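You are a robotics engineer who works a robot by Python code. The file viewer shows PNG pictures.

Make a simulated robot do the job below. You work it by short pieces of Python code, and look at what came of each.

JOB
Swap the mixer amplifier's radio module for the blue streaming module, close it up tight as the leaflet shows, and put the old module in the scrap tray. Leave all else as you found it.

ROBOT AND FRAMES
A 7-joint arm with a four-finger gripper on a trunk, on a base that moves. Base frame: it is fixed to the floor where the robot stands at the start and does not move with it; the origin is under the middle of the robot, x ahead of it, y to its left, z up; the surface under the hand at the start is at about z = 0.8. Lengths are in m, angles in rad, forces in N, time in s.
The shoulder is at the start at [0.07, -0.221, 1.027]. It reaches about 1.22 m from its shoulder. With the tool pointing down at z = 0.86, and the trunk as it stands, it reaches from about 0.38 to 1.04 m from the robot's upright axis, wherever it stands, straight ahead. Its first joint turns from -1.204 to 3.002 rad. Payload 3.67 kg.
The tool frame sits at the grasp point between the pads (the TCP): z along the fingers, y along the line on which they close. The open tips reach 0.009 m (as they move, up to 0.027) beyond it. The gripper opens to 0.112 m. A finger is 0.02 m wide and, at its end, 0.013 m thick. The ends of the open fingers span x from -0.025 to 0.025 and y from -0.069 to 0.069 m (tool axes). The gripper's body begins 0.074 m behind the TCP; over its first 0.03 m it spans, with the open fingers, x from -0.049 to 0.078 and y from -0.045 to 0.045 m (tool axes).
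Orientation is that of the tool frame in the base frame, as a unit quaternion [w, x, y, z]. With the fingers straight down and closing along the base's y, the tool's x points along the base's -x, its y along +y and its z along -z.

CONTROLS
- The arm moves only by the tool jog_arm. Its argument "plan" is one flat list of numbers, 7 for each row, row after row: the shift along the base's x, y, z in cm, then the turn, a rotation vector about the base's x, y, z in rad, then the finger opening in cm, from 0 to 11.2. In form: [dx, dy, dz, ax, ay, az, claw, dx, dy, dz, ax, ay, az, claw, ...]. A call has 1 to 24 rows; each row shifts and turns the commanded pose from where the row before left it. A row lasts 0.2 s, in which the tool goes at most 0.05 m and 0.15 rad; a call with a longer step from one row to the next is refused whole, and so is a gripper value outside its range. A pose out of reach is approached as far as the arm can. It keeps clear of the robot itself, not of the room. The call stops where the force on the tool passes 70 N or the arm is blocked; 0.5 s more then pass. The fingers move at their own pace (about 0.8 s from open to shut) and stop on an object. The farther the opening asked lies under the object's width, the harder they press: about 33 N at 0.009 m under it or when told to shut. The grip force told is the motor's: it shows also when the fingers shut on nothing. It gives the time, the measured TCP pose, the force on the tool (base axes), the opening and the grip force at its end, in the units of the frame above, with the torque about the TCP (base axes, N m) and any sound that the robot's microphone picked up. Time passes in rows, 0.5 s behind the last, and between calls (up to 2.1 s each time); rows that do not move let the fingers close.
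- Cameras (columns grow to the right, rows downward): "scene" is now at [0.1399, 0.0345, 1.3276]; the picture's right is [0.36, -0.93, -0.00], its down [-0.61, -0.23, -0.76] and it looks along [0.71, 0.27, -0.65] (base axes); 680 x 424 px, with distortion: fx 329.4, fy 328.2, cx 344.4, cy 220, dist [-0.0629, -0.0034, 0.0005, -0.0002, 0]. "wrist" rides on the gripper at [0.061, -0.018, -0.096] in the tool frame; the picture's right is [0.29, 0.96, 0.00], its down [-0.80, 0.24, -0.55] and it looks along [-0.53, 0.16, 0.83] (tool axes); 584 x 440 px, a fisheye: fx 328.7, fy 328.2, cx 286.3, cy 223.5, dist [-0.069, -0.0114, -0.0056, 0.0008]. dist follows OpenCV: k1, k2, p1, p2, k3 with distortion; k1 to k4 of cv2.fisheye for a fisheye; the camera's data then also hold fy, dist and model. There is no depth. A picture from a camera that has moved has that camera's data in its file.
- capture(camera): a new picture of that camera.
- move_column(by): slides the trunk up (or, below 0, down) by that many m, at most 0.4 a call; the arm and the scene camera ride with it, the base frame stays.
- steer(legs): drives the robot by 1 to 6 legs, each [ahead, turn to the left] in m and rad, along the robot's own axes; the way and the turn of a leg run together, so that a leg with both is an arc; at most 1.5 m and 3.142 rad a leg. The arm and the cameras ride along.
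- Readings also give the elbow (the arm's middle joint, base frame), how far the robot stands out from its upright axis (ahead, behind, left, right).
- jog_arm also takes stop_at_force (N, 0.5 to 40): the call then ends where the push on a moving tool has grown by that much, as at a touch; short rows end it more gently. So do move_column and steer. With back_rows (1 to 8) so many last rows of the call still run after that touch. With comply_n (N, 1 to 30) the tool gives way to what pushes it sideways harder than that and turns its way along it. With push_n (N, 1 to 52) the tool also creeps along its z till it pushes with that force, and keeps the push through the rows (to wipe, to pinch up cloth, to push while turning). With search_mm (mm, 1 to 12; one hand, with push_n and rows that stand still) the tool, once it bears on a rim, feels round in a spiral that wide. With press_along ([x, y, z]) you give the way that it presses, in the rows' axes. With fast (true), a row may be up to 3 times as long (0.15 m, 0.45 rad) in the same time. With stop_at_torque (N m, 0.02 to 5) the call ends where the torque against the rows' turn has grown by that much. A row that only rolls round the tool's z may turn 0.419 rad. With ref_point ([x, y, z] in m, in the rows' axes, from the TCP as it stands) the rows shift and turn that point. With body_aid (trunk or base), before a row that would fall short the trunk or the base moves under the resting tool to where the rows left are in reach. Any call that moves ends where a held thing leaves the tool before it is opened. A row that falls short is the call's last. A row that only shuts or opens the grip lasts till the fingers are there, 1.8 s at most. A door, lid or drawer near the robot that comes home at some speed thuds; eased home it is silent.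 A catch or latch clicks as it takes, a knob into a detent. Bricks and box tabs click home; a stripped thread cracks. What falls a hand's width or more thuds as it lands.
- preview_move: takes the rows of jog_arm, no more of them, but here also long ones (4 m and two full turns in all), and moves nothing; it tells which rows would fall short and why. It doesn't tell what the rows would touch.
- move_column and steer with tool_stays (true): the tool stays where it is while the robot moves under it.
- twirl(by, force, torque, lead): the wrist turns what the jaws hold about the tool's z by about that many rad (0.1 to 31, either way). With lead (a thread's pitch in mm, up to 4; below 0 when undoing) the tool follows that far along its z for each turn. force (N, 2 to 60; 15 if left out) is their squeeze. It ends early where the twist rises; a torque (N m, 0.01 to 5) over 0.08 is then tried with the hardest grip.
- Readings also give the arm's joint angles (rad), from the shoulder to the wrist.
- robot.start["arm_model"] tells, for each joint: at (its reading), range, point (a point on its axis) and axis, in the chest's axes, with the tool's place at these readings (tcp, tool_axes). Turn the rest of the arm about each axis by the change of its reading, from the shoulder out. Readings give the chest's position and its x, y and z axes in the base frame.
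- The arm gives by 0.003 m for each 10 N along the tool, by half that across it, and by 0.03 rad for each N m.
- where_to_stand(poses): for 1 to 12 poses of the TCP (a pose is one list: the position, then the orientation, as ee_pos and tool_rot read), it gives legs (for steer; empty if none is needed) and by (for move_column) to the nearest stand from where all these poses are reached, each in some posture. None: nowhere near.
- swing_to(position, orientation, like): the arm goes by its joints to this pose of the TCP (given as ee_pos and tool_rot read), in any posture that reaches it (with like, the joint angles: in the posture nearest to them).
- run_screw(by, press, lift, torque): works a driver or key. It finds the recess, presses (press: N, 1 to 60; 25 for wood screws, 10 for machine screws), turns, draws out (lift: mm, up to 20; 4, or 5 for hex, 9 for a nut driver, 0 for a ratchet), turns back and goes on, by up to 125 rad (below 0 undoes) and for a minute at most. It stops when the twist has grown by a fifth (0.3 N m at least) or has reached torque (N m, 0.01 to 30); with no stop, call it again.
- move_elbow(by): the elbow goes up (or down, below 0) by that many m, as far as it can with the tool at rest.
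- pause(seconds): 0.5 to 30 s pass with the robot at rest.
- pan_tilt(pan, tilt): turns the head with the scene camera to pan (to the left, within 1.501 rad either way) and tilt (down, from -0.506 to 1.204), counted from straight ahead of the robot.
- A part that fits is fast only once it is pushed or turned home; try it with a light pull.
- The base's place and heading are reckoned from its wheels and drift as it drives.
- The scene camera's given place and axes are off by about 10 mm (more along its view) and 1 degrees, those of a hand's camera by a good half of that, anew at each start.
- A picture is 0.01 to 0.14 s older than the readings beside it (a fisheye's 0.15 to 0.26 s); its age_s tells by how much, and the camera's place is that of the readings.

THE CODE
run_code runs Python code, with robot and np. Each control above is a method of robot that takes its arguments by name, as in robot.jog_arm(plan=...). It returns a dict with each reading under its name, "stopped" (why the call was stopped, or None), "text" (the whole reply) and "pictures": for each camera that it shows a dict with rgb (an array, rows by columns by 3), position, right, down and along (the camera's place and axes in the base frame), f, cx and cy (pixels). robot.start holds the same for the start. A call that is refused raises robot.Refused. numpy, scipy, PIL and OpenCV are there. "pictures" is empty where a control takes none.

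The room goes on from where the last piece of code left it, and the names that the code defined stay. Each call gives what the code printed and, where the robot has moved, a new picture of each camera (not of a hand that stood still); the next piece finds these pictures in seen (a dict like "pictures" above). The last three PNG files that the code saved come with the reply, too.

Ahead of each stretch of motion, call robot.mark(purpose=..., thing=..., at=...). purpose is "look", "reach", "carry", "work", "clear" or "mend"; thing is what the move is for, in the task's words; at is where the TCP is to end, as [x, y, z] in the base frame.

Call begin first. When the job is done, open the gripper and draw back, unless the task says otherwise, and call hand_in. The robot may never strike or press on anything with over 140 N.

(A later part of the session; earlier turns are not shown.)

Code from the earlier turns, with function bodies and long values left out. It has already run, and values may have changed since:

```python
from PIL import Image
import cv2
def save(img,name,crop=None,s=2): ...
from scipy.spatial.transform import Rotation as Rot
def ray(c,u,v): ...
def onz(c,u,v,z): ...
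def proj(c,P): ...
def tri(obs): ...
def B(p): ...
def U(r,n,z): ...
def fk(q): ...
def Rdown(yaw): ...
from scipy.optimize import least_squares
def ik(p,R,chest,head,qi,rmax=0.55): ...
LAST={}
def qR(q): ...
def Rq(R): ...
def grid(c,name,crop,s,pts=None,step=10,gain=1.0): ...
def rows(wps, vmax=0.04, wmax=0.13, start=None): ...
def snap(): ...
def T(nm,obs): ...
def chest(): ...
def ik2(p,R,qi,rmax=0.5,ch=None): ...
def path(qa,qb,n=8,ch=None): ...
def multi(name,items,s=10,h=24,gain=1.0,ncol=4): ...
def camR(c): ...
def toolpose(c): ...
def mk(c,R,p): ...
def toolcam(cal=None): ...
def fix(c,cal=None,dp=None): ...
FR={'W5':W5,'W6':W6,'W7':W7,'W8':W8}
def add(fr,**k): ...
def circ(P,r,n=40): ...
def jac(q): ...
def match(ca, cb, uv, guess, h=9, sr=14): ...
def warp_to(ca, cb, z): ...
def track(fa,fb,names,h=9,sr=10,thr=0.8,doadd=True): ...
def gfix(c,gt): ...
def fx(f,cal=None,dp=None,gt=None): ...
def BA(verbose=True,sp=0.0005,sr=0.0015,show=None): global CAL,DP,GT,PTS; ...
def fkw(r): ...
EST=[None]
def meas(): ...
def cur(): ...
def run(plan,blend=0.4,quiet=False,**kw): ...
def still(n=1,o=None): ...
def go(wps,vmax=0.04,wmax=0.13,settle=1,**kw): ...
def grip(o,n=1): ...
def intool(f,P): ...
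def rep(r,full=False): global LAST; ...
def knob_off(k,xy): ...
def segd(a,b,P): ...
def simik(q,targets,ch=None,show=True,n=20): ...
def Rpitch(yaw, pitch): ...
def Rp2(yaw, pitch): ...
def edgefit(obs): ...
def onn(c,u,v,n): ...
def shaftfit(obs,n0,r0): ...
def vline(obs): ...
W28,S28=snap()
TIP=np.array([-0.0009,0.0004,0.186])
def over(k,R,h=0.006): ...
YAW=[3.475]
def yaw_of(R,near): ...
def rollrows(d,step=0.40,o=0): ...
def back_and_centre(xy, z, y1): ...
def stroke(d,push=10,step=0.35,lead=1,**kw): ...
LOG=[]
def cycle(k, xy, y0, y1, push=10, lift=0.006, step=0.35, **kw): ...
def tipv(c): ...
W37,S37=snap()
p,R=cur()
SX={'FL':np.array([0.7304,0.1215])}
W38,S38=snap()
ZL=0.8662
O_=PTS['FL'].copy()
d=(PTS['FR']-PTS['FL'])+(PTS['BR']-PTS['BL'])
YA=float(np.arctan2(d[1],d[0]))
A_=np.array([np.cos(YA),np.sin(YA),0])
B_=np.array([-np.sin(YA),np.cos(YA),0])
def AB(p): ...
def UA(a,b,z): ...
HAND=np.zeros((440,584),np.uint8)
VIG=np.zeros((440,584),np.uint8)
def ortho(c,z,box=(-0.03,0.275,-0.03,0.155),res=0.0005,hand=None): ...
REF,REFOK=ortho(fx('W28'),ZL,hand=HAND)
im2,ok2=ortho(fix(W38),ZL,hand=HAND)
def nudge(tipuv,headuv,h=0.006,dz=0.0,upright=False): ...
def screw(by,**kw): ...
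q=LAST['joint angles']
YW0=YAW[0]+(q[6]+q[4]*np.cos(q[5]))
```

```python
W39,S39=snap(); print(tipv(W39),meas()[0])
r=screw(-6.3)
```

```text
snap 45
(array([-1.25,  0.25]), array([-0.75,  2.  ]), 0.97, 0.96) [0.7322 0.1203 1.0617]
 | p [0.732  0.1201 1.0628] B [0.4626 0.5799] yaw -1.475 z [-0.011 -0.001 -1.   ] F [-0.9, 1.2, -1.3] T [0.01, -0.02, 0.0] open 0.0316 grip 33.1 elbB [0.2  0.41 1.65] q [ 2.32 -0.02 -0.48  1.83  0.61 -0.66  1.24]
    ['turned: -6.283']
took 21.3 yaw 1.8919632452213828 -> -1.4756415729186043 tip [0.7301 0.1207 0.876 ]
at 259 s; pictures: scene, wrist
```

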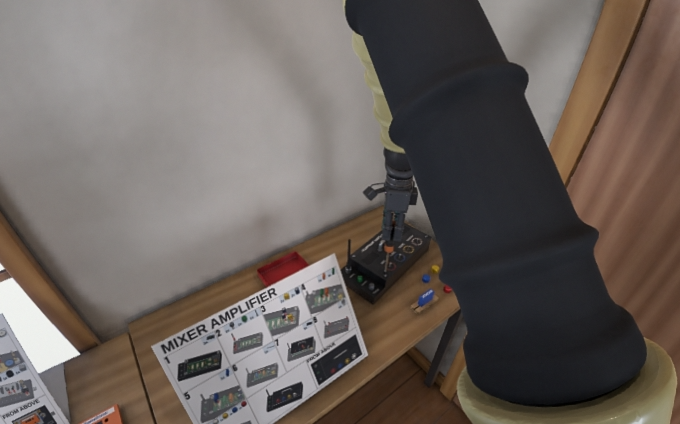

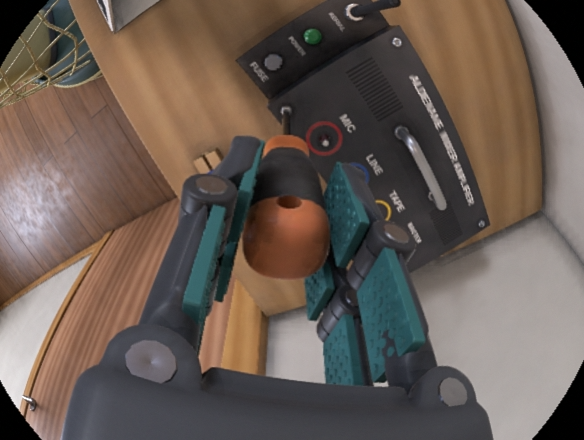

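```python
W40,S40=snap(); print(tipv(W40),meas()[0])
r=screw(-12.6)
```

```text
snap 46
(array([-0.25,  0.  ]), array([-3.,  3.]), 1.0, 0.99) [0.7316 0.1214 1.062 ]
STOP the bit has found no recess | p [0.7408 0.1174 1.0624] B [0.4709 0.5838] yaw -2.757 z [-0.02  0.   -1.  ] F [-0.4, 0.4, -0.9] T [0.02, -0.07, -0.03] open 0.0316 grip 32.4 elbB [0.52 0.2  1.57] q [ 2.42  0.8   0.24  1.8  -1.03 -0.91 -2.5 ]
    ['turned: -8.046', 'stopped: the bit has found no recess']
took 45.7 yaw -1.4756415729186043 -> 3.525628532050008 tip [0.7367 0.1171 0.8766]
at 305 s; pictures: scene, wrist
```

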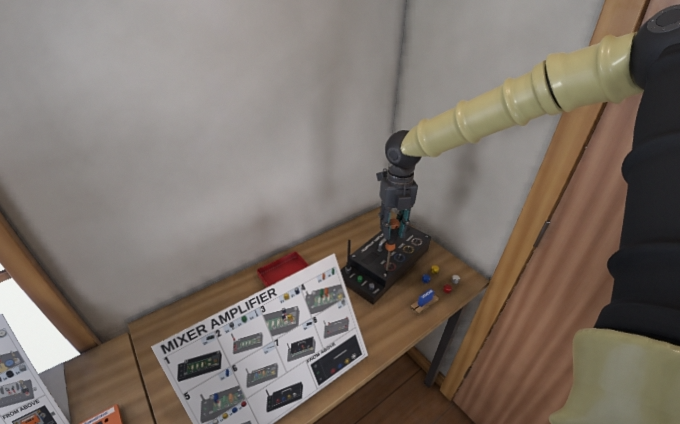

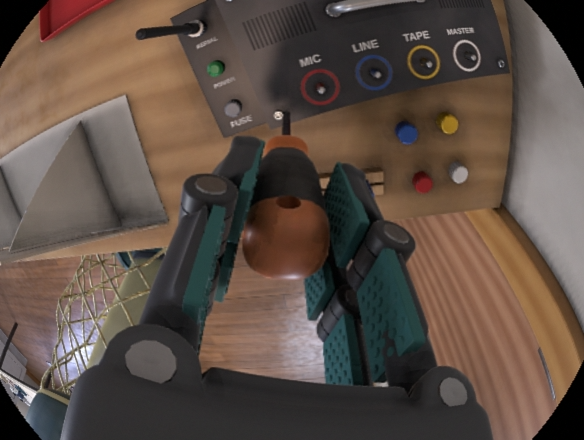

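```python
W41,S41=snap(); FR['W41']=W41; print(tipv(W41),meas()[0])
grid(W41,'a.png',(255,85,315,145),14,proj(toolcam(),[TIP]).tolist()+proj(fx('W41'),[PTS['FL']+[0,0,z] for z in (0,0.005,0.01)]).tolist(),step=5,gain=1.6)
ims=[cv2.resize((255*(c['rgb'][245:295,365:410]/255)**0.6).astype(np.uint8),None,fx=14,fy=14,interpolation=cv2.INTER_CUBIC) for c in (S28,S41)]
Image.fromarray(np.hstack(ims)).save('b.png')
```

```text
snap 47
(array([-0.5,  0. ]), array([-2.25,  3.25]), 0.99, 0.96) [0.7411 0.1179 1.0625]
at 305 s; pictures: a.png, b.png
```

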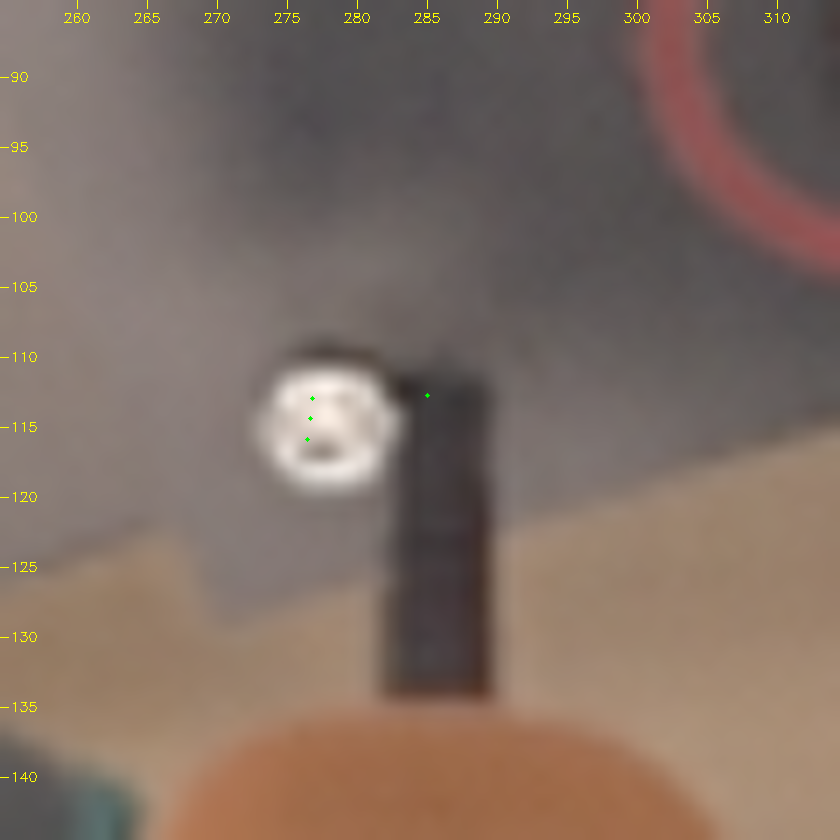

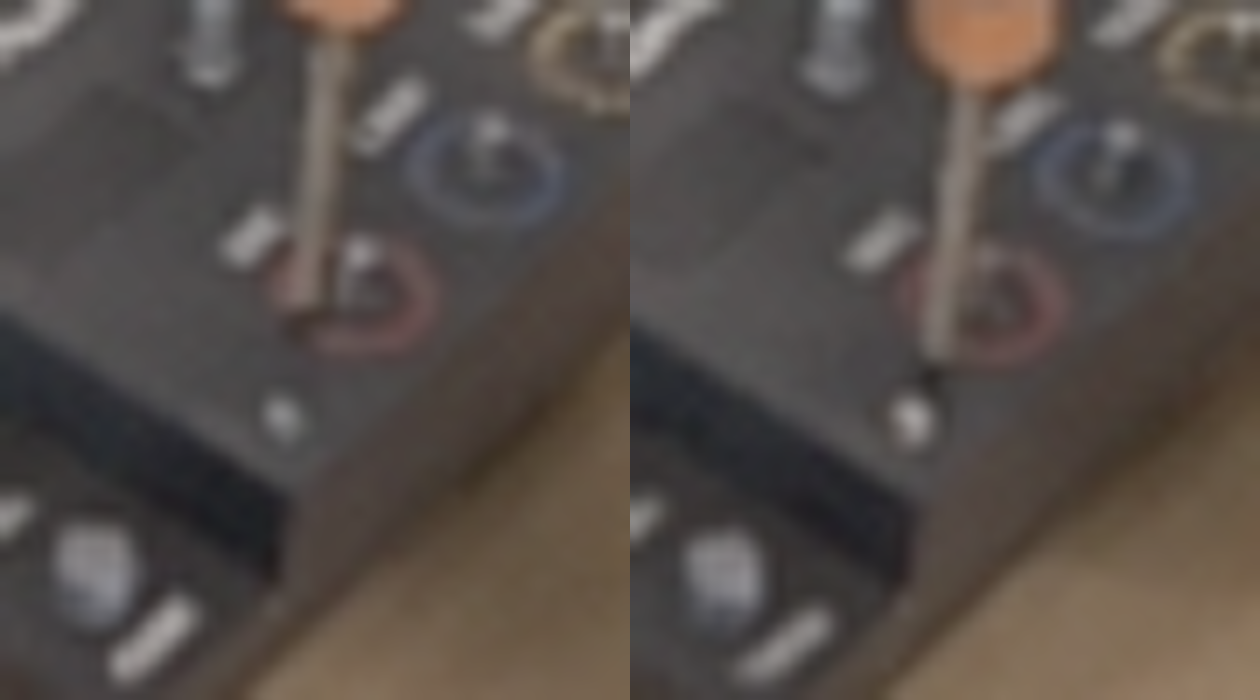

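```python
def travel(k,y1,h=0.006,zc=None,via=(),wmax=0.36):
    p,R=cur(); y0=yaw_of(R,YAW[0])
    zc=zc or 1.078
    tgt=np.array([*(np.array(SX[k])-(Rdown(y1)@TIP)[:2]),ZH+h])
    plan=rows([([*p[:2],zc],Rdown(y0),0)],vmax=0.015)
    pts=[np.array([*p[:2],zc])]+[np.array(v) for v in via]+[np.array([*tgt[:2],zc])]
    L=np.r_[0,np.cumsum([np.linalg.norm(b-a) for a,b in zip(pts,pts[1:])])]
    n=int(max(np.ceil(abs(y1-y0)/wmax),np.ceil(L[-1]/0.035)))
    P=np.array([np.interp(np.linspace(0,L[-1],n+1),L,np.array(pts)[:,i]) for i in range(3)]).T
    plan+=[[*((P[i+1]-P[i])*100),0,0,(y1-y0)/n,0] for i in range(n)]
    r=run(plan+still(1,0),fast=abs(y1-y0)/n>0.145); YAW[0]=y1
    r=go([(tgt,Rdown(y1),0)],vmax=0.008,settle=2)
    return r
def look(k,name='a.png'):
    c,s=snap(); print(tipv(c))
    grid(c,name,(265,92,305,132),16,proj(toolcam(),[TIP]).tolist()+proj(fix(c),[[*SX[k],0.869]]).tolist(),step=5,gain=1.6)
    return c
for k in ('BL','BR','FR'): SX[k]=PTS[k][:2].copy()
TIP=onz(toolcam(),285.7,111.8,0.186); print(TIP)
ZH=1.0595
robot.mark(purpose="reach", thing="back left lid screw", at=[*SX['BL'],1.065])
travel('BL',-1.6)
W42=look('BL'); FR['W42']=W42
grid(W42,'b.png',(100,20,420,260),4,step=20,gain=1.4)
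```

```text
[0.0001 0.0007 0.186 ]
 | p [0.7956 0.229  1.0768] B [0.4368 0.7033] yaw -1.596 z [ 0.001  0.001 -1.   ] F [-0.2, -0.2, -1.0] T [0.02, 0.03, -0.01] open 0.0316 grip 32.8 elbB [0.14 0.46 1.6 ] q [ 2.2  -0.15 -0.52  1.57  0.69 -0.85  1.49]
   meas [0.7951 0.2297 1.0775] pred [0.7949 0.2282 1.078 ]
 | p [0.792  0.2292 1.0651] B [0.434 0.701] yaw -1.596 z [ 0.004  0.001 -1.   ] F [0.2, -0.5, -1.5] T [0.0, -0.01, 0.0] open 0.0316 grip 32.9 elbB [0.14 0.46 1.59] q [ 2.19 -0.15 -0.51  1.58  0.69 -0.83  1.49]
    ['mean force: [0.01, 0.07, -0.86]']
   meas [0.7923 0.2296 1.0647] pred [0.7949 0.2282 1.0655]
snap 48
(array([-0.25,  0.5 ]), array([-5.25,  3.75]), 0.99, 0.97)
at 310 s; pictures: scene, wrist, a.png, b.png
```

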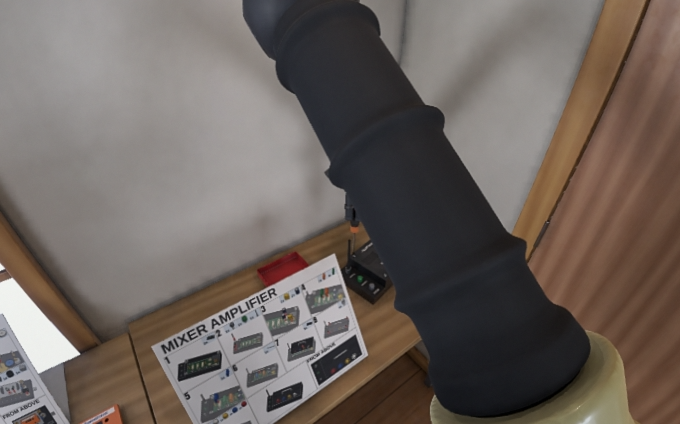

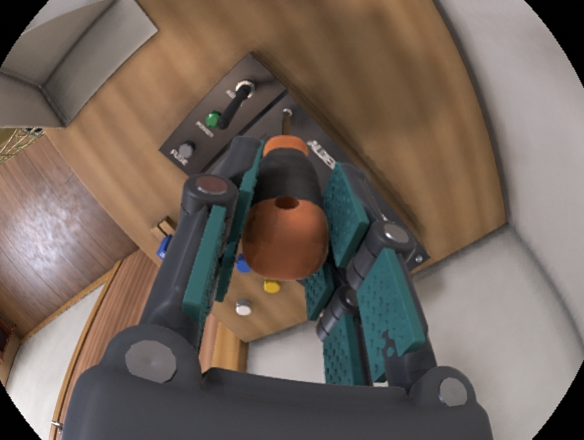

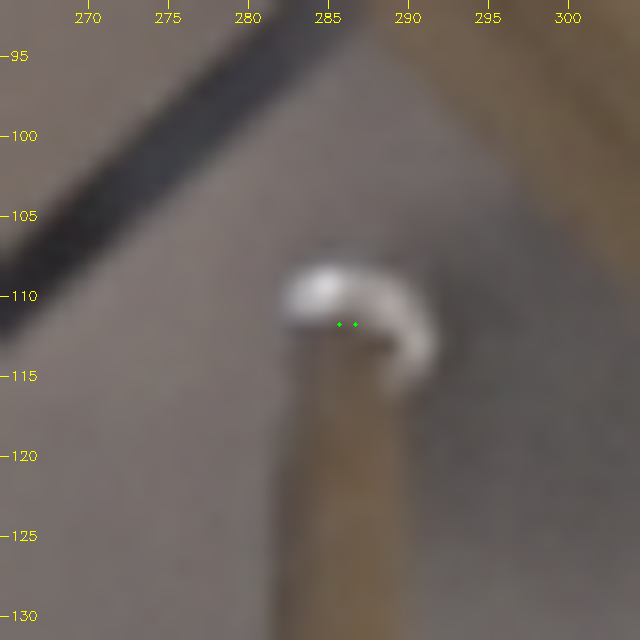

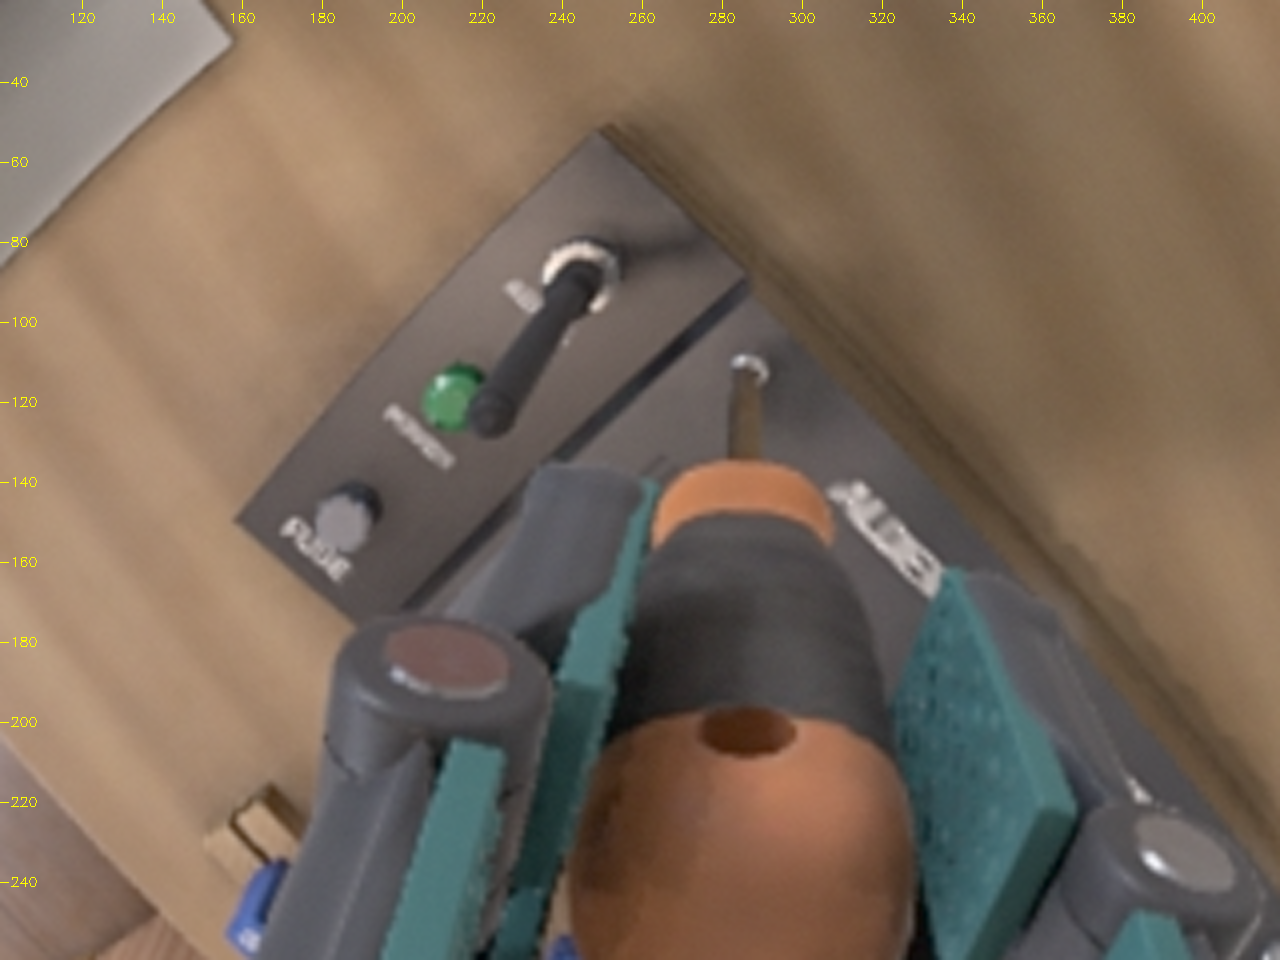

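```python
nudge((285.8,112),(286.8,112.7),h=0.007,dz=-0.001)
robot.mark(purpose="work", thing="back left lid screw", at=list(cur()[0]))
r=screw(-4.4)
```

```text
nudge [ 0.0015 -0.0021  0.    ]
 | p [0.7952 0.2258 1.0634] B [0.4386 0.7007] yaw -1.596 z [ 0.001  0.001 -1.   ] F [-0.1, -0.1, -0.2] T [0.03, -0.02, 0.02] open 0.0316 grip 32.6 elbB [0.15 0.47 1.59] q [ 2.18 -0.14 -0.51  1.57  0.69 -0.83  1.48]
   meas [0.7948 0.2266 1.0631] pred [0.7954 0.2266 1.0642]
 | p [0.7929 0.2266 1.0589] B [0.4364 0.6997] yaw 2.818 z [ 0.004 -0.001 -1.   ] F [-0.8, -0.5, -0.7] T [0.02, 0.0, 0.0] open 0.0316 grip 33.0 elbB [0.45 0.32 1.57] q [ 2.26  0.56  0.29  1.58 -0.8  -0.86 -1.89]
    ['turned: -4.363']
took 45.9 yaw -1.6 -> 2.8176782066251205 tip [0.7953 0.2264 0.8729]
at 356 s; pictures: scene, wrist
```

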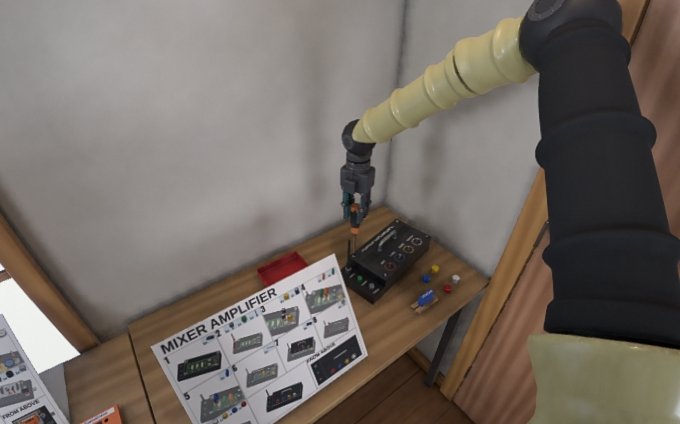

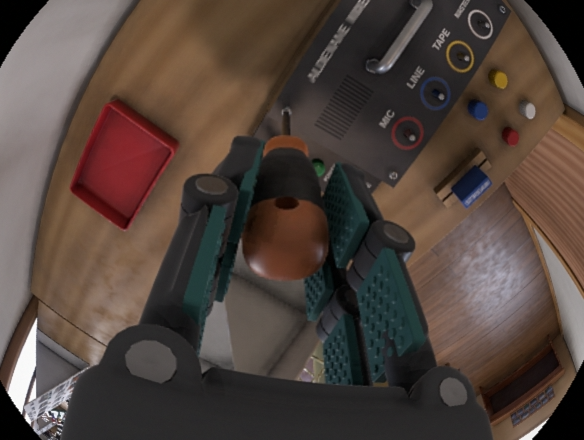

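```python
W43,S43=snap(); FR['W43']=W43; print(tipv(W43),meas()[0])
def lidpose(c,ref=None,z=None,hand=HAND,show=False):
    # refine a wrist camera pose on the lid's print; returns the corrected camera
    z=ZL if z is None else z
    im,ok=ortho(c,z,hand=hand); g=cv2.cvtColor(im,cv2.COLOR_RGB2GRAY).astype(np.float32); gr=cv2.cvtColor(REF,cv2.COLOR_RGB2GRAY).astype(np.float32)
    P=[];uv=[]
    for a,b,ha,hb in ((.0446,.038,.013,.007),(.0963,.038,.015,.007),(.148,.038,.017,.007),(.2,.038,.02,.007),(.0446,.018,.02,.014),(.0963,.018,.02,.014),(.148,.018,.02,.014),(.2,.018,.02,.014),(.046,.12,.016,.008),(.1,.12,.02,.008),(.15,.12,.02,.008),(.197,.12,.016,.008)):
        x=int(round((a+0.03)/0.0005)); y=int(round((0.155-b)/0.0005)); w=int(ha/0.0005); h=int(hb/0.0005); s=10
        if not ok[y-h:y+h+1,x-w:x+w+1].all(): continue
        t=gr[y-h:y+h+1,x-w:x+w+1]; m=cv2.matchTemplate(g[y-h-s:y+h+s+1,x-w-s:x+w+s+1],t,cv2.TM_CCOEFF_NORMED); m=cv2.resize(m,None,fx=5,fy=5,interpolation=cv2.INTER_CUBIC)
        _,mx,_,l=cv2.minMaxLoc(m); dx=(l[0]-2)/5-s; dy=(l[1]-2)/5-s
        if show: print(a,b,round(dx*.5,1),round(-dy*.5,1),round(mx,2))
        if mx>0.65: P.append(UA(a,b,z)); uv.append(proj(c,UA(a+dx*0.0005,b-dy*0.0005,z))[0])
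    if len(P)<2: print('too few patches'); return c
    def cam(x): return mk(c,Rot.from_rotvec(x[:3]).as_matrix()@camR(c),c['position']+x[3:])
    s=least_squares(lambda x: np.r_[((proj(cam(x),P)-uv)/0.4).ravel(),x[:3]/0.003,x[3:]/0.001],np.zeros(6),x_scale=0.001,loss='soft_l1')
    print('lidpose',len(P),s.x,'rms %.2f'%(np.sqrt(np.mean(s.fun[:-6]**2))*.4)); return cam(s.x)
c=lidpose(fix(W43),show=True)
grid(W43,'a.png',(375,158,411,194),20,proj(c,[PTS['FL']+[0,0,z] for z in (0,0.002,0.004,0.006,0.008)]),step=5,gain=1.6)
```

```text
snap 49
(array([-0.5,  0.5]), array([-5.,  4.]), 0.98, 0.97) [0.7945 0.2272 1.0589]
0.0446 0.038 2.0 0.3 0.99
0.0963 0.038 1.7 0.3 0.99
0.148 0.038 1.3 0.3 0.96
0.0446 0.018 -2.6 -4.5 0.64
0.0963 0.018 -2.9 -4.3 0.71
0.148 0.018 1.3 0.3 0.77
0.2 0.018 1.0 0.3 0.84
0.046 0.12 1.8 -0.3 0.99
0.1 0.12 1.3 -0.3 0.99
lidpose 8 [ 0.0008  0.0013 -0.001  -0.0007  0.0009  0.0011] rms 1.53
at 356 s; pictures: a.png
```

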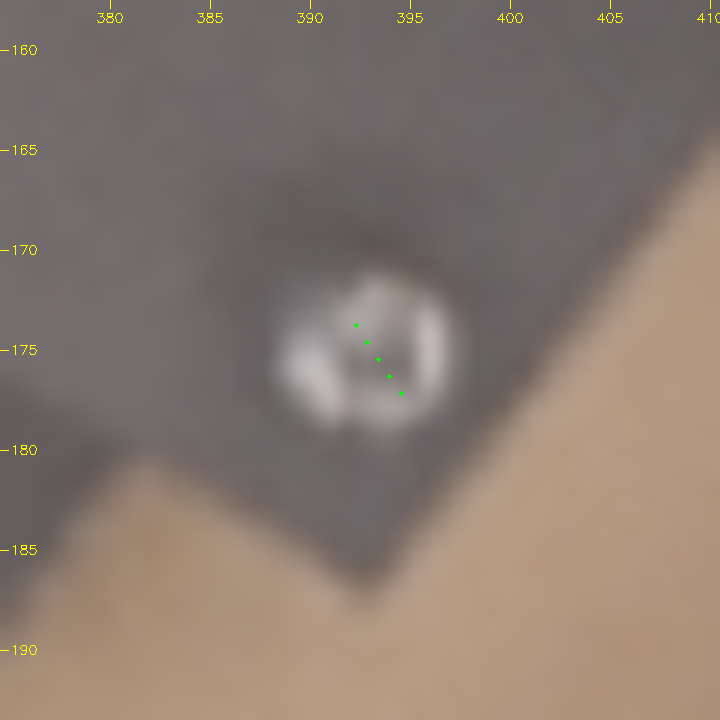

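```python
r=screw(-15)
W44,S44=snap(); print(tipv(W44),meas()[0])
multi('a.png',[(W43,285.5,112),(W44,285.5,112)],s=14,h=30,gain=1.6,ncol=2)
```

```text
| p [0.799  0.2192 1.0631] B [0.4459 0.6983] yaw -2.857 z [ 0.002  0.012 -1.   ] F [0.4, 0.7, -1.1] T [0.04, 0.03, -0.01] open 0.0316 grip 32.7 elbB [0.47 0.29 1.55] q [ 2.24  0.65  0.38  1.57 -0.9  -0.93 -2.45]
    ['turned: -10.367']
took 49.0 yaw 2.8176782066251205 -> 3.4252704578519184 tip [0.8015 0.2206 0.8773]
snap 50
(array([-0.75, -0.25]), array([-8.  ,  1.75]), 0.98, 0.95) [0.8009 0.219  1.0633]
at 405 s; pictures: scene, wrist, a.png
```

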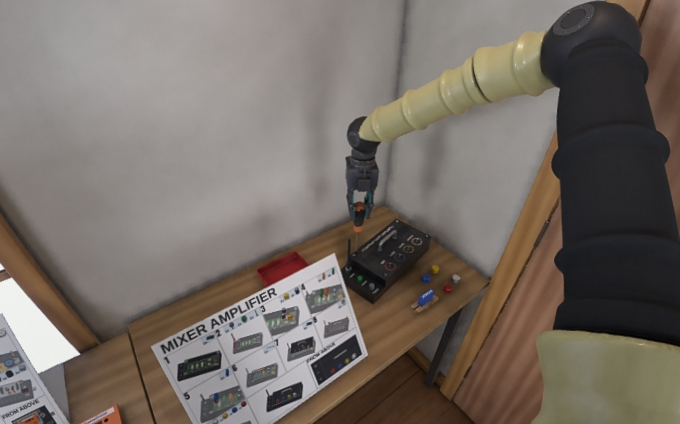

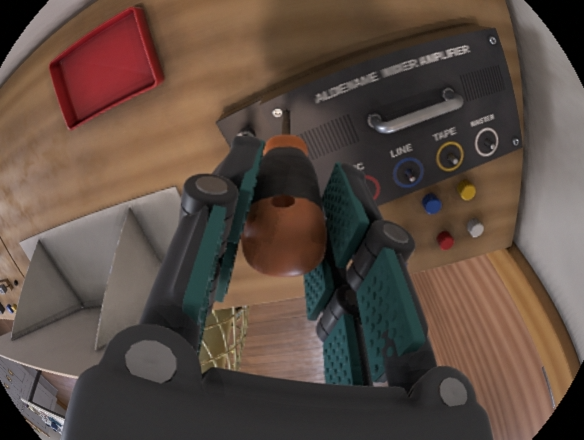

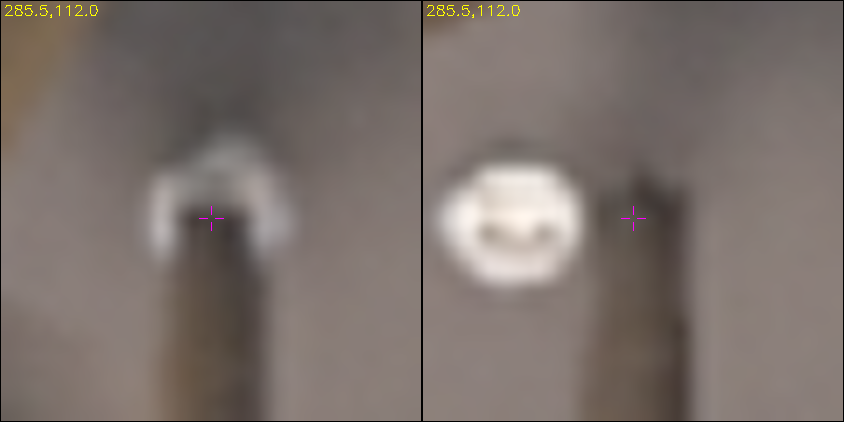

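```python
def ik3(p,R,qi,ze,ch=None):
    c,h=chest() if ch is None else ch; C=Rot.from_rotvec([0,0,h]).as_matrix(); qi=np.array(qi,float)
    def f(q):
        a,b,pts=fk(q); return np.r_[(C@a+c-p)*100,Rot.from_matrix(C@b@R.T).as_rotvec()*30,(q-qi)*0.01,((C@pts[3]+c)[2]-ze)*10]
    s=least_squares(f,qi); a,b,pts=fk(s.x); return s.x,B(C@pts[3]+c)
p,R=cur()
q,e=ik3(p,R,LAST['joint angles'],1.31); print(q,e)
q=simik(q,[(p,Rdown(y)) for y in (2.2,1.0,-0.2,-1.4)])
for k in ('BR','FR','FL'): q=simik(q,[([*SX[k],1.06],Rdown(-1.4))])
a=[W28,W43,W44]
ims=[cv2.resize((255*(c['rgb'][90:290,235:345]/255)**0.7).astype(np.uint8),None,fx=4,fy=4,interpolation=cv2.INTER_CUBIC) for c in a]
Image.fromarray(np.hstack(ims)).save('a.png')
```

```text
[ 1.5595  0.995   1.5282  1.5696 -1.5737 -1.507  -2.2446] [0.5767 0.2339 1.31  ]
[ 1.56  0.99  1.53  1.57 -1.58 -1.52 -1.02] elb [0.58 0.24 1.31] maxr 0.58 fore 0.296 hand 0.200 lim 0.49 j6 1.51
[ 1.56  0.99  1.53  1.57 -1.58 -1.52  0.18] elb [0.58 0.24 1.31] maxr 0.58 fore 0.296 hand 0.200 lim 0.49 j6 1.52
[ 1.56  0.99  1.53  1.57 -1.58 -1.52  1.38] elb [0.58 0.24 1.31] maxr 0.58 fore 0.296 hand 0.200 lim 0.49 j6 1.52
[ 1.56  0.99  1.53  1.57 -1.58 -1.52  2.58] elb [0.58 0.24 1.31] maxr 0.58 fore 0.296 hand 0.200 lim 0.42 j6 1.52
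[ 1.55  0.89  1.54  0.93 -1.55 -1.52  2.05] elb [0.55 0.28 1.31] maxr 0.58 fore 0.296 hand 0.200 lim 0.44 j6 1.52
[ 1.55  1.16  1.53  1.26 -1.56 -1.51  2.11] elb [0.6  0.15 1.31] maxr 0.60 fore 0.416 hand 0.420 lim 0.49 j6 1.51
[ 1.55  1.22  1.53  1.84 -1.59 -1.51  2.63] elb [0.61 0.12 1.31] maxr 0.61 fore 0.286 hand 0.182 lim 0.37 j6 1.51
at 405 s; pictures: a.png
```

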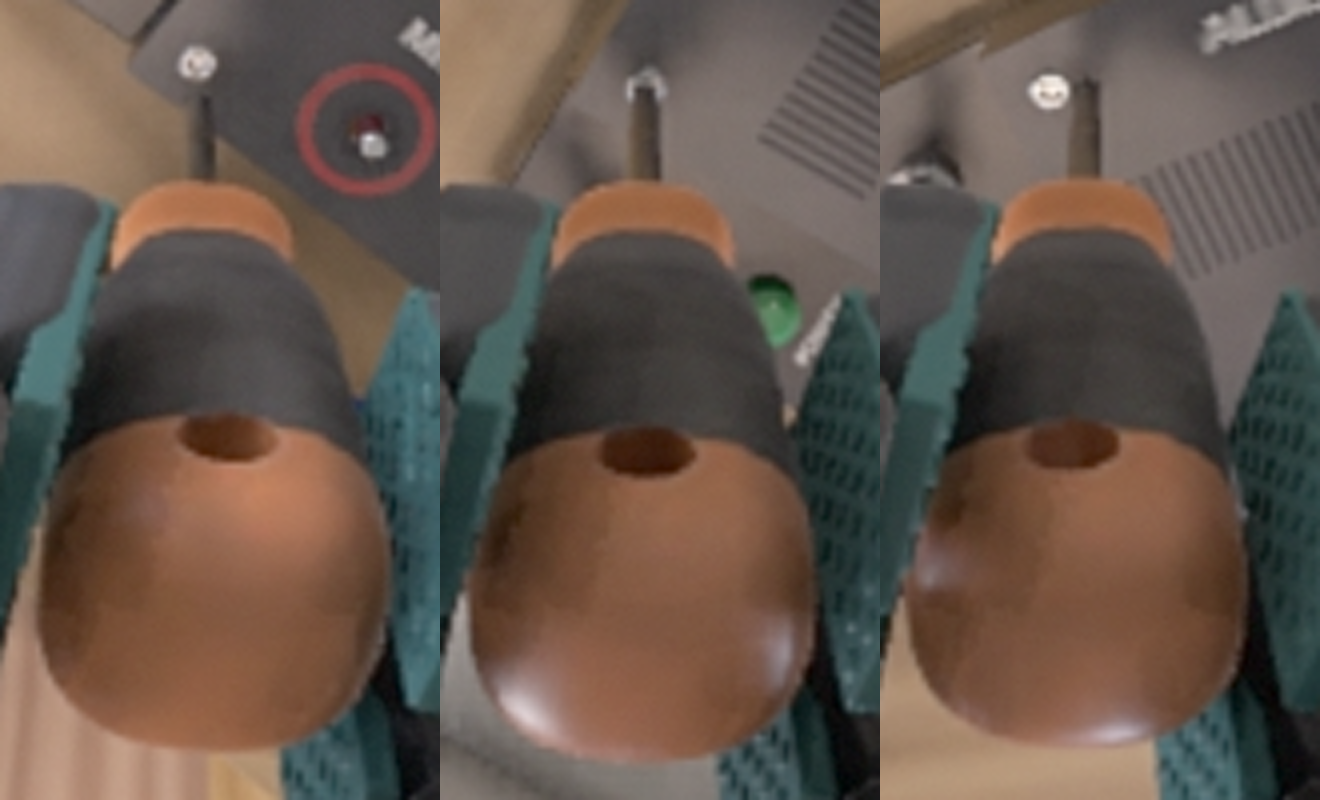

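```python
robot.mark(purpose="mend", thing="back left lid screw", at=[*SX['BL'],1.068])
p,R=cur()
run(rows([([*SX['BL'],1.071],Rdown(YAW[0]),0)],vmax=0.008))
rep(robot.move_elbow(by=-0.24)); EST[0]=None
TIP=onz(toolcam(),286,109.8,0.186); print(TIP)
y1=-1.5
run(rollrows(y1-yaw_of(cur()[1],YAW[0]))); YAW[0]=y1
go([([*(SX['BL']-(Rdown(y1)@TIP)[:2]),1.067],Rdown(y1),0)],vmax=0.005,settle=2)
W45=look('BL'); FR['W45']=W45
```

```text
| p [0.7936 0.2289 1.0713] B [0.4354 0.7019] yaw -2.857 z [ 0.002  0.    -1.   ] F [-1.1, -0.5, 0.3] T [-0.01, 0.01, -0.01] open 0.0316 grip 33.3 elbB [0.45 0.31 1.57] q [ 2.27  0.58  0.31  1.58 -0.82 -0.9  -2.48]
   meas [0.7944 0.2285 1.0715] pred [0.7956 0.2283 1.071 ]
 | p [0.7944 0.2296 1.0712] B [0.4355 0.703 ] yaw -2.859 z [-0.001 -0.004 -1.   ] F [0.1, 0.3, -1.2] T [0.04, 0.04, -0.02] open 0.0316 grip 33.4 elbB [0.57 0.24 1.33] q [ 1.63  0.97  1.44  1.57 -1.54 -1.49 -2.22]
[0.002  0.0004 0.186 ]
 | p [0.7944 0.2278 1.072 ] B [0.4367 0.7016] yaw -1.496 z [ 0.003  0.006 -1.   ] F [-0.3, -0.6, -0.8] T [-0.04, -0.05, 0.0] open 0.0316 grip 32.7 elbB [0.57 0.24 1.34] q [ 1.68  0.97  1.38  1.58 -1.51 -1.46  2.7 ]
   meas [0.7942 0.2283 1.0718] pred [0.7951 0.2291 1.0713]
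 | p [0.7956 0.2257 1.0661] B [0.439  0.7009] yaw -1.501 z [-0.007  0.004 -1.   ] F [-0.6, -0.4, -1.3] T [-0.02, 0.0, 0.01] open 0.0316 grip 33.0 elbB [0.57 0.24 1.34] q [ 1.67  0.97  1.39  1.57 -1.51 -1.47  2.69]
    ['mean force: [0.33, -0.24, -0.47]']
   meas [0.7959 0.226  1.0664] pred [0.7953 0.2263 1.067 ]
snap 51
(array([-0.75, -0.25]), array([-8.,  2.]), 0.99, 0.93)
at 413 s; pictures: scene, wrist, a.png
```

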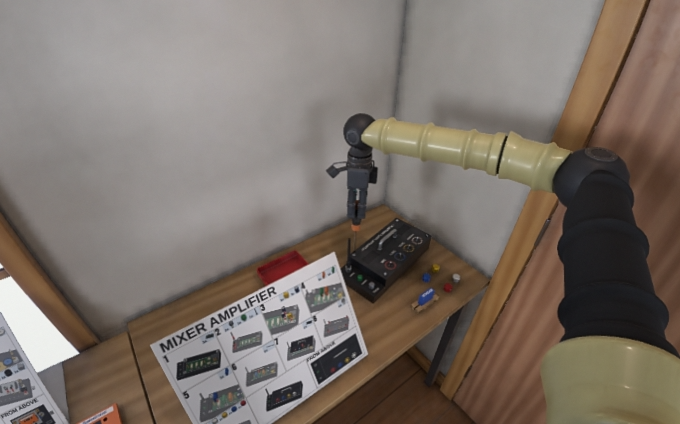

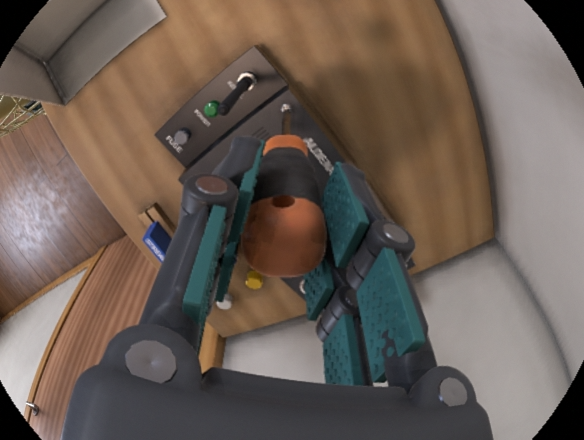

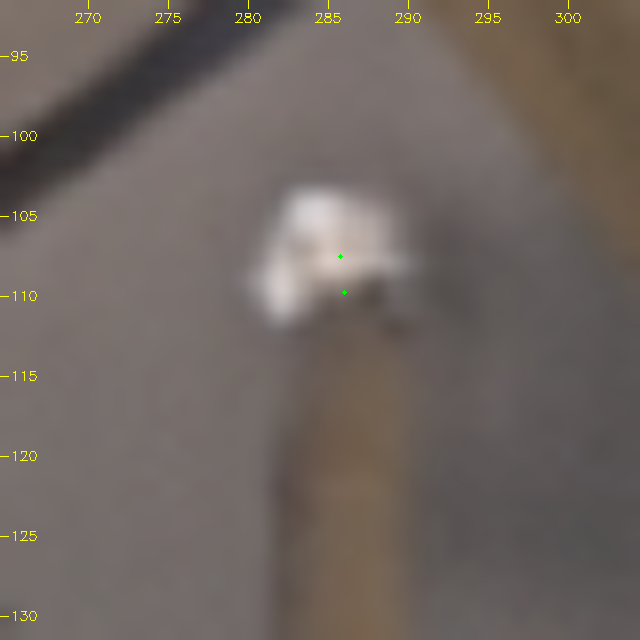

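```python
robot.mark(purpose="work", thing="back left lid screw", at=[*SX['BL'],1.06])
r=run(still(4,0),push_n=10); za=cur()[0][2]
W46,_=snap()
if za<1.0615:
    p,R=cur()
    plan=rows([(p+R@[0.0035,0,0],R,0),(p+R@[0.0018,0,0],R,0)],vmax=0.002)+rollrows(5.0,0.33)
    r=run(plan,push_n=10); YAW[0]+=5.0
W47,_=snap(); print(tipv(W47))
multi('a.png',[(W45,285.5,112),(W46,285.5,112),(W47,285.5,112)],s=14,h=30,gain=1.6,ncol=3)
```

```text
| p [0.7955 0.2253 1.0618] B [0.4392 0.7005] yaw -1.501 z [-0.007  0.004 -1.   ] F [0.1, 0.8, 11.4] T [0.04, -0.18, -0.01] open 0.0316 grip 32.7 elbB [0.57 0.24 1.33] q [ 1.67  0.97  1.38  1.57 -1.51 -1.46  2.69]
    ['mean force: [0.01, -0.32, 4.57]']
   meas [0.7959 0.2261 1.0624] pred [0.7956 0.2262 1.0668]
snap 52
snap 53
(array([-1.75,  0.  ]), array([-8.,  2.]), 0.99, 0.93)
at 414 s; pictures: scene, wrist, a.png
```

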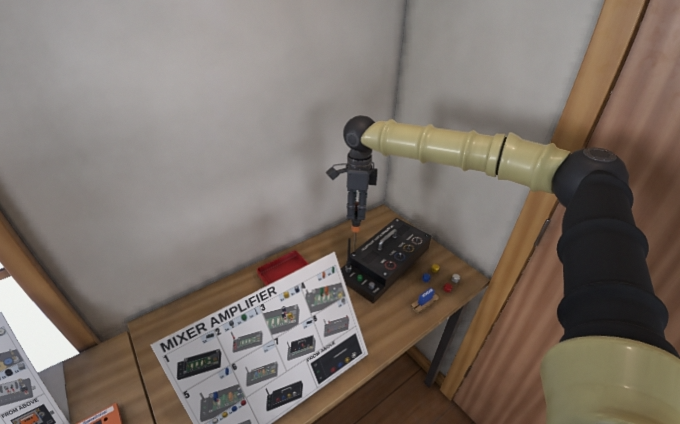

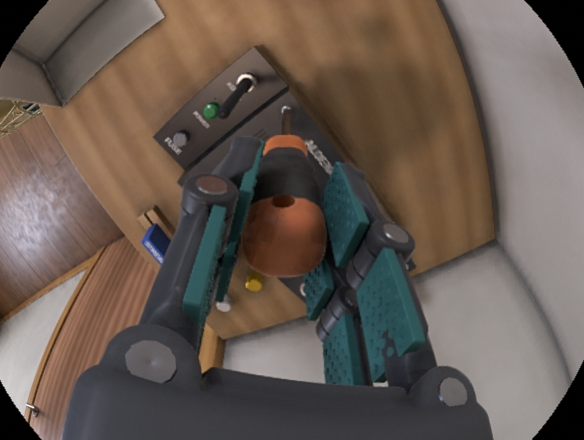

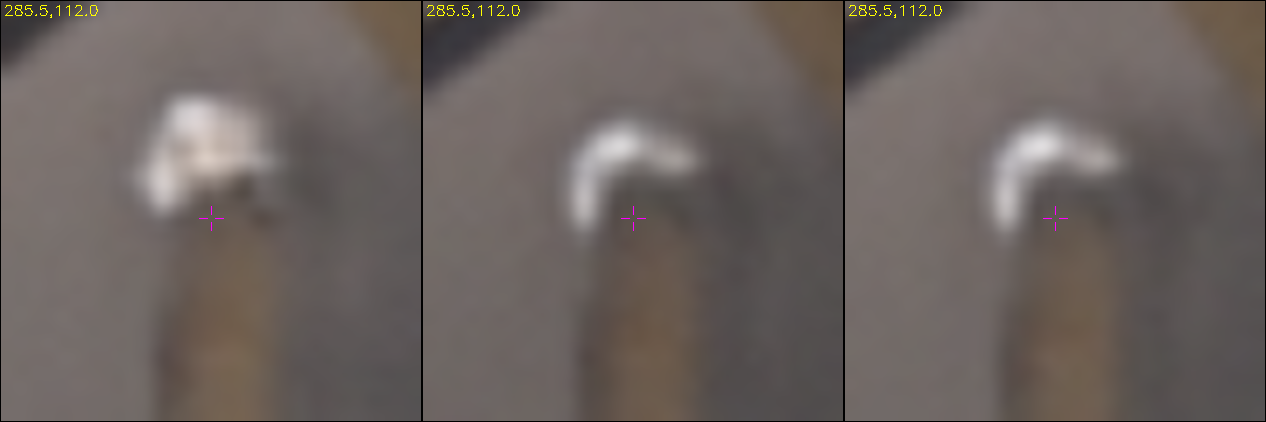

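```python
def turn(d,step=0.33,push=10,**kw):
    p,R=cur(); r=run(rollrows(d,step),push_n=push,ref_point=[float(x) for x in R@TIP],**kw); YAW[0]=yaw_of(cur()[1],YAW[0]+d); return r
r=turn(1.2,0.2)
W48,_=snap(); print(tipv(W48))
multi('a.png',[(W47,285.5,112),(W48,285.5,112)],s=14,h=30,gain=1.6,ncol=2)
```

```text
| p [0.7964 0.2288 1.0614] B [0.4375 0.7037] yaw -0.301 z [-0.005 -0.007 -1.   ] F [-1.2, -1.7, 11.2] T [-0.3, 0.22, 0.0] open 0.0316 grip 32.3 elbB [0.57 0.25 1.35] q [ 1.72  0.96  1.31  1.56 -1.48 -1.44  1.49]
   meas [0.7962 0.2289 1.0612] pred [0.7959 0.2261 1.0624]
snap 54
(array([-1.75,  0.  ]), array([-8.  ,  1.75]), 0.99, 0.92)
at 416 s; pictures: scene, wrist, a.png
```

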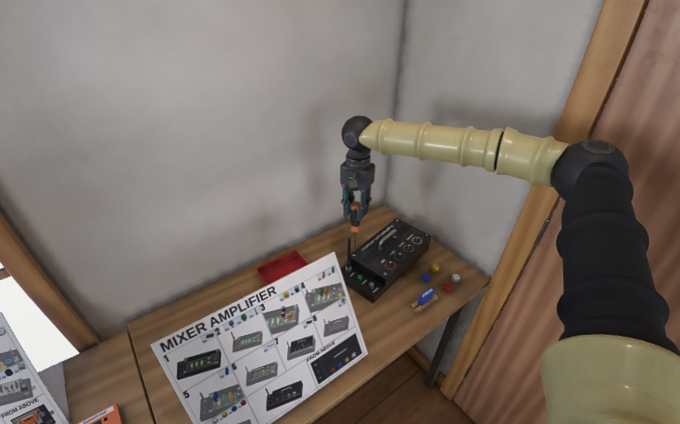

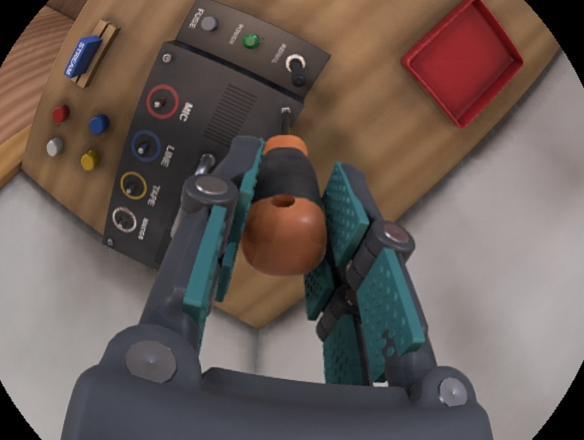

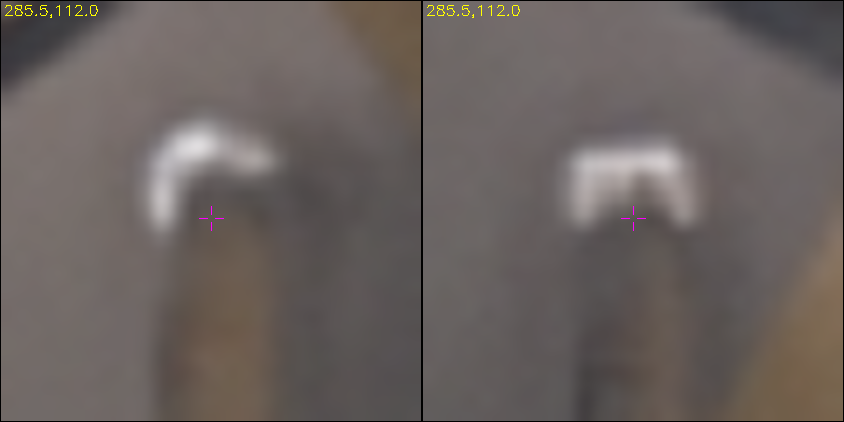

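```python
def latF(r=None):
    r=LAST if r is None else r; T_=r['torque']; return np.array([-T_[1],T_[0],0])/0.186
def relax(k=0.0011):
    d=latF()*k; return [[d[0]*100,d[1]*100,0,0,0,0,0]] if np.linalg.norm(d)>0.0006 else []
r=run(relax()+rollrows(3.8,0.3),push_n=10); YAW[0]=yaw_of(cur()[1],YAW[0]+3.8)
W49,_=snap(); print(tipv(W49),latF())
multi('a.png',[(W48,285.5,112),(W49,285.5,112)],s=14,h=30,gain=1.6,ncol=2)
```

```text
| p [0.7956 0.2267 1.0619] B [0.4383 0.7016] yaw -2.786 z [-0.     0.002 -1.   ] F [0.1, 1.0, 9.0] T [-0.07, 0.07, -0.05] open 0.0316 grip 32.7 elbB [0.56 0.25 1.38] q [ 1.82  0.94  1.15  1.57 -1.42 -1.36 -2.31]
   meas [0.7962 0.2273 1.0621] pred [0.7949 0.2271 1.0612]
snap 55
(array([-0.5,  0. ]), array([-8.  ,  1.75]), 0.99, 0.95) [-0.3763 -0.3763  0.    ]
at 419 s; pictures: scene, wrist, a.png
```

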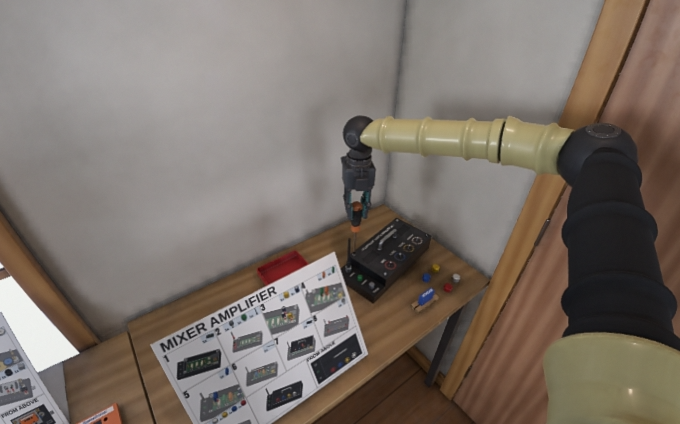

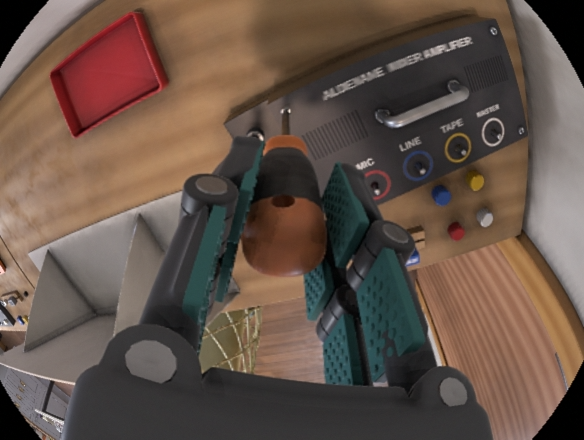

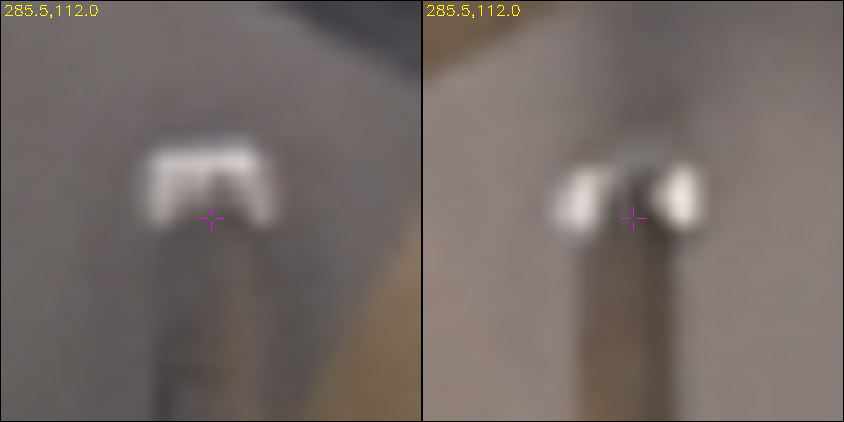

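```python
import io,contextlib
def quiet(f,*a,**k):
    with contextlib.redirect_stdout(io.StringIO()): return f(*a,**k)
def cyc(k,d=4.712,push=10,tol=0.002,step=0.33,lift=0.0105,**kw):
    # d>0 undoes. Draw out, wind back by d, seat, check, turn by d
    z0=cur()[0][2]; rl=latF()*0.0011
    r=quiet(run,[[rl[0]*100,rl[1]*100,lift*100,0,0,0,0]]+rollrows(-d,0.41)); YAW[0]-=d
    zup=meas()[0][2]
    r=quiet(run,still(4,0),push_n=push); z1=cur()[0][2]; c1,_=quiet(snap); f1=latF()
    if z1>z0+tol or z1<z0-0.003 or r['stopped']:
        print('NOT SEATED z0 %.4f up %.4f z %.4f'%(z0,zup,z1),f1,r['stopped']); LOG.append((k,cur()[0],0,c1,c1)); return False
    r=quiet(run,relax()+rollrows(d,step),push_n=push,**kw); p,R=cur(); y=yaw_of(R,YAW[0]+d); dy=y-YAW[0]; YAW[0]=y
    c2,_=quiet(snap); LOG.append((k,p.copy(),dy,c1,c2))
    ex=[l for l in r['text'].split('\n') if 'heard' in l]
    print('up %.4f seat %.4f end %.4f'%(zup,z1,p[2]),'xy',p[:2],'turn %.2f'%dy,'Fseat',np.round(f1[:2],1),'Fend',np.round(latF()[:2],1),'Fz',r['wrist_force'][2],'Tz',r['torque'][2],'open',r['opening'],tipv(c2)[:2],'elb z %.2f'%r['elbow'][2],r['stopped'] and r['stopped'][:60],ex)
    return not r['stopped']
def showlog(n): multi('a.png',[(c,285.5,112) for l in LOG[-n:] for c in l[3:5]],s=10,h=30,gain=1.6,ncol=4)
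LOG=[]
for i in range(3):
    if not cyc('BL'): break
showlog(3)
```

```text
up 1.0680 seat 1.0621 end 1.0628 xy [0.7965 0.2274] turn 4.72 Fseat [-0.1  0. ] Fend [ 0.2 -0.1] Fz 9.6 Tz 0.0 open 0.0316 (array([-0.75,  0.  ]), array([-8.  ,  1.75])) elb z 1.42 None []
up 1.0680 seat 1.0634 end 1.0628 xy [0.7971 0.2263] turn 4.71 Fseat [ 0.1 -0.1] Fend [-0.3 -0.4] Fz 9.7 Tz -0.02 open 0.0316 (array([-1.,  0.]), array([-8.,  2.])) elb z 1.45 None []
up 1.0678 seat 1.0632 end 1.0637 xy [0.7947 0.2277] turn 4.71 Fseat [-0.3 -0.4] Fend [ 0.8 -0.2] Fz 9.0 Tz 0.01 open 0.0316 (array([-1.,  0.]), array([-8.  ,  1.75])) elb z 1.48 None []
at 444 s; pictures: scene, wrist, a.png
```

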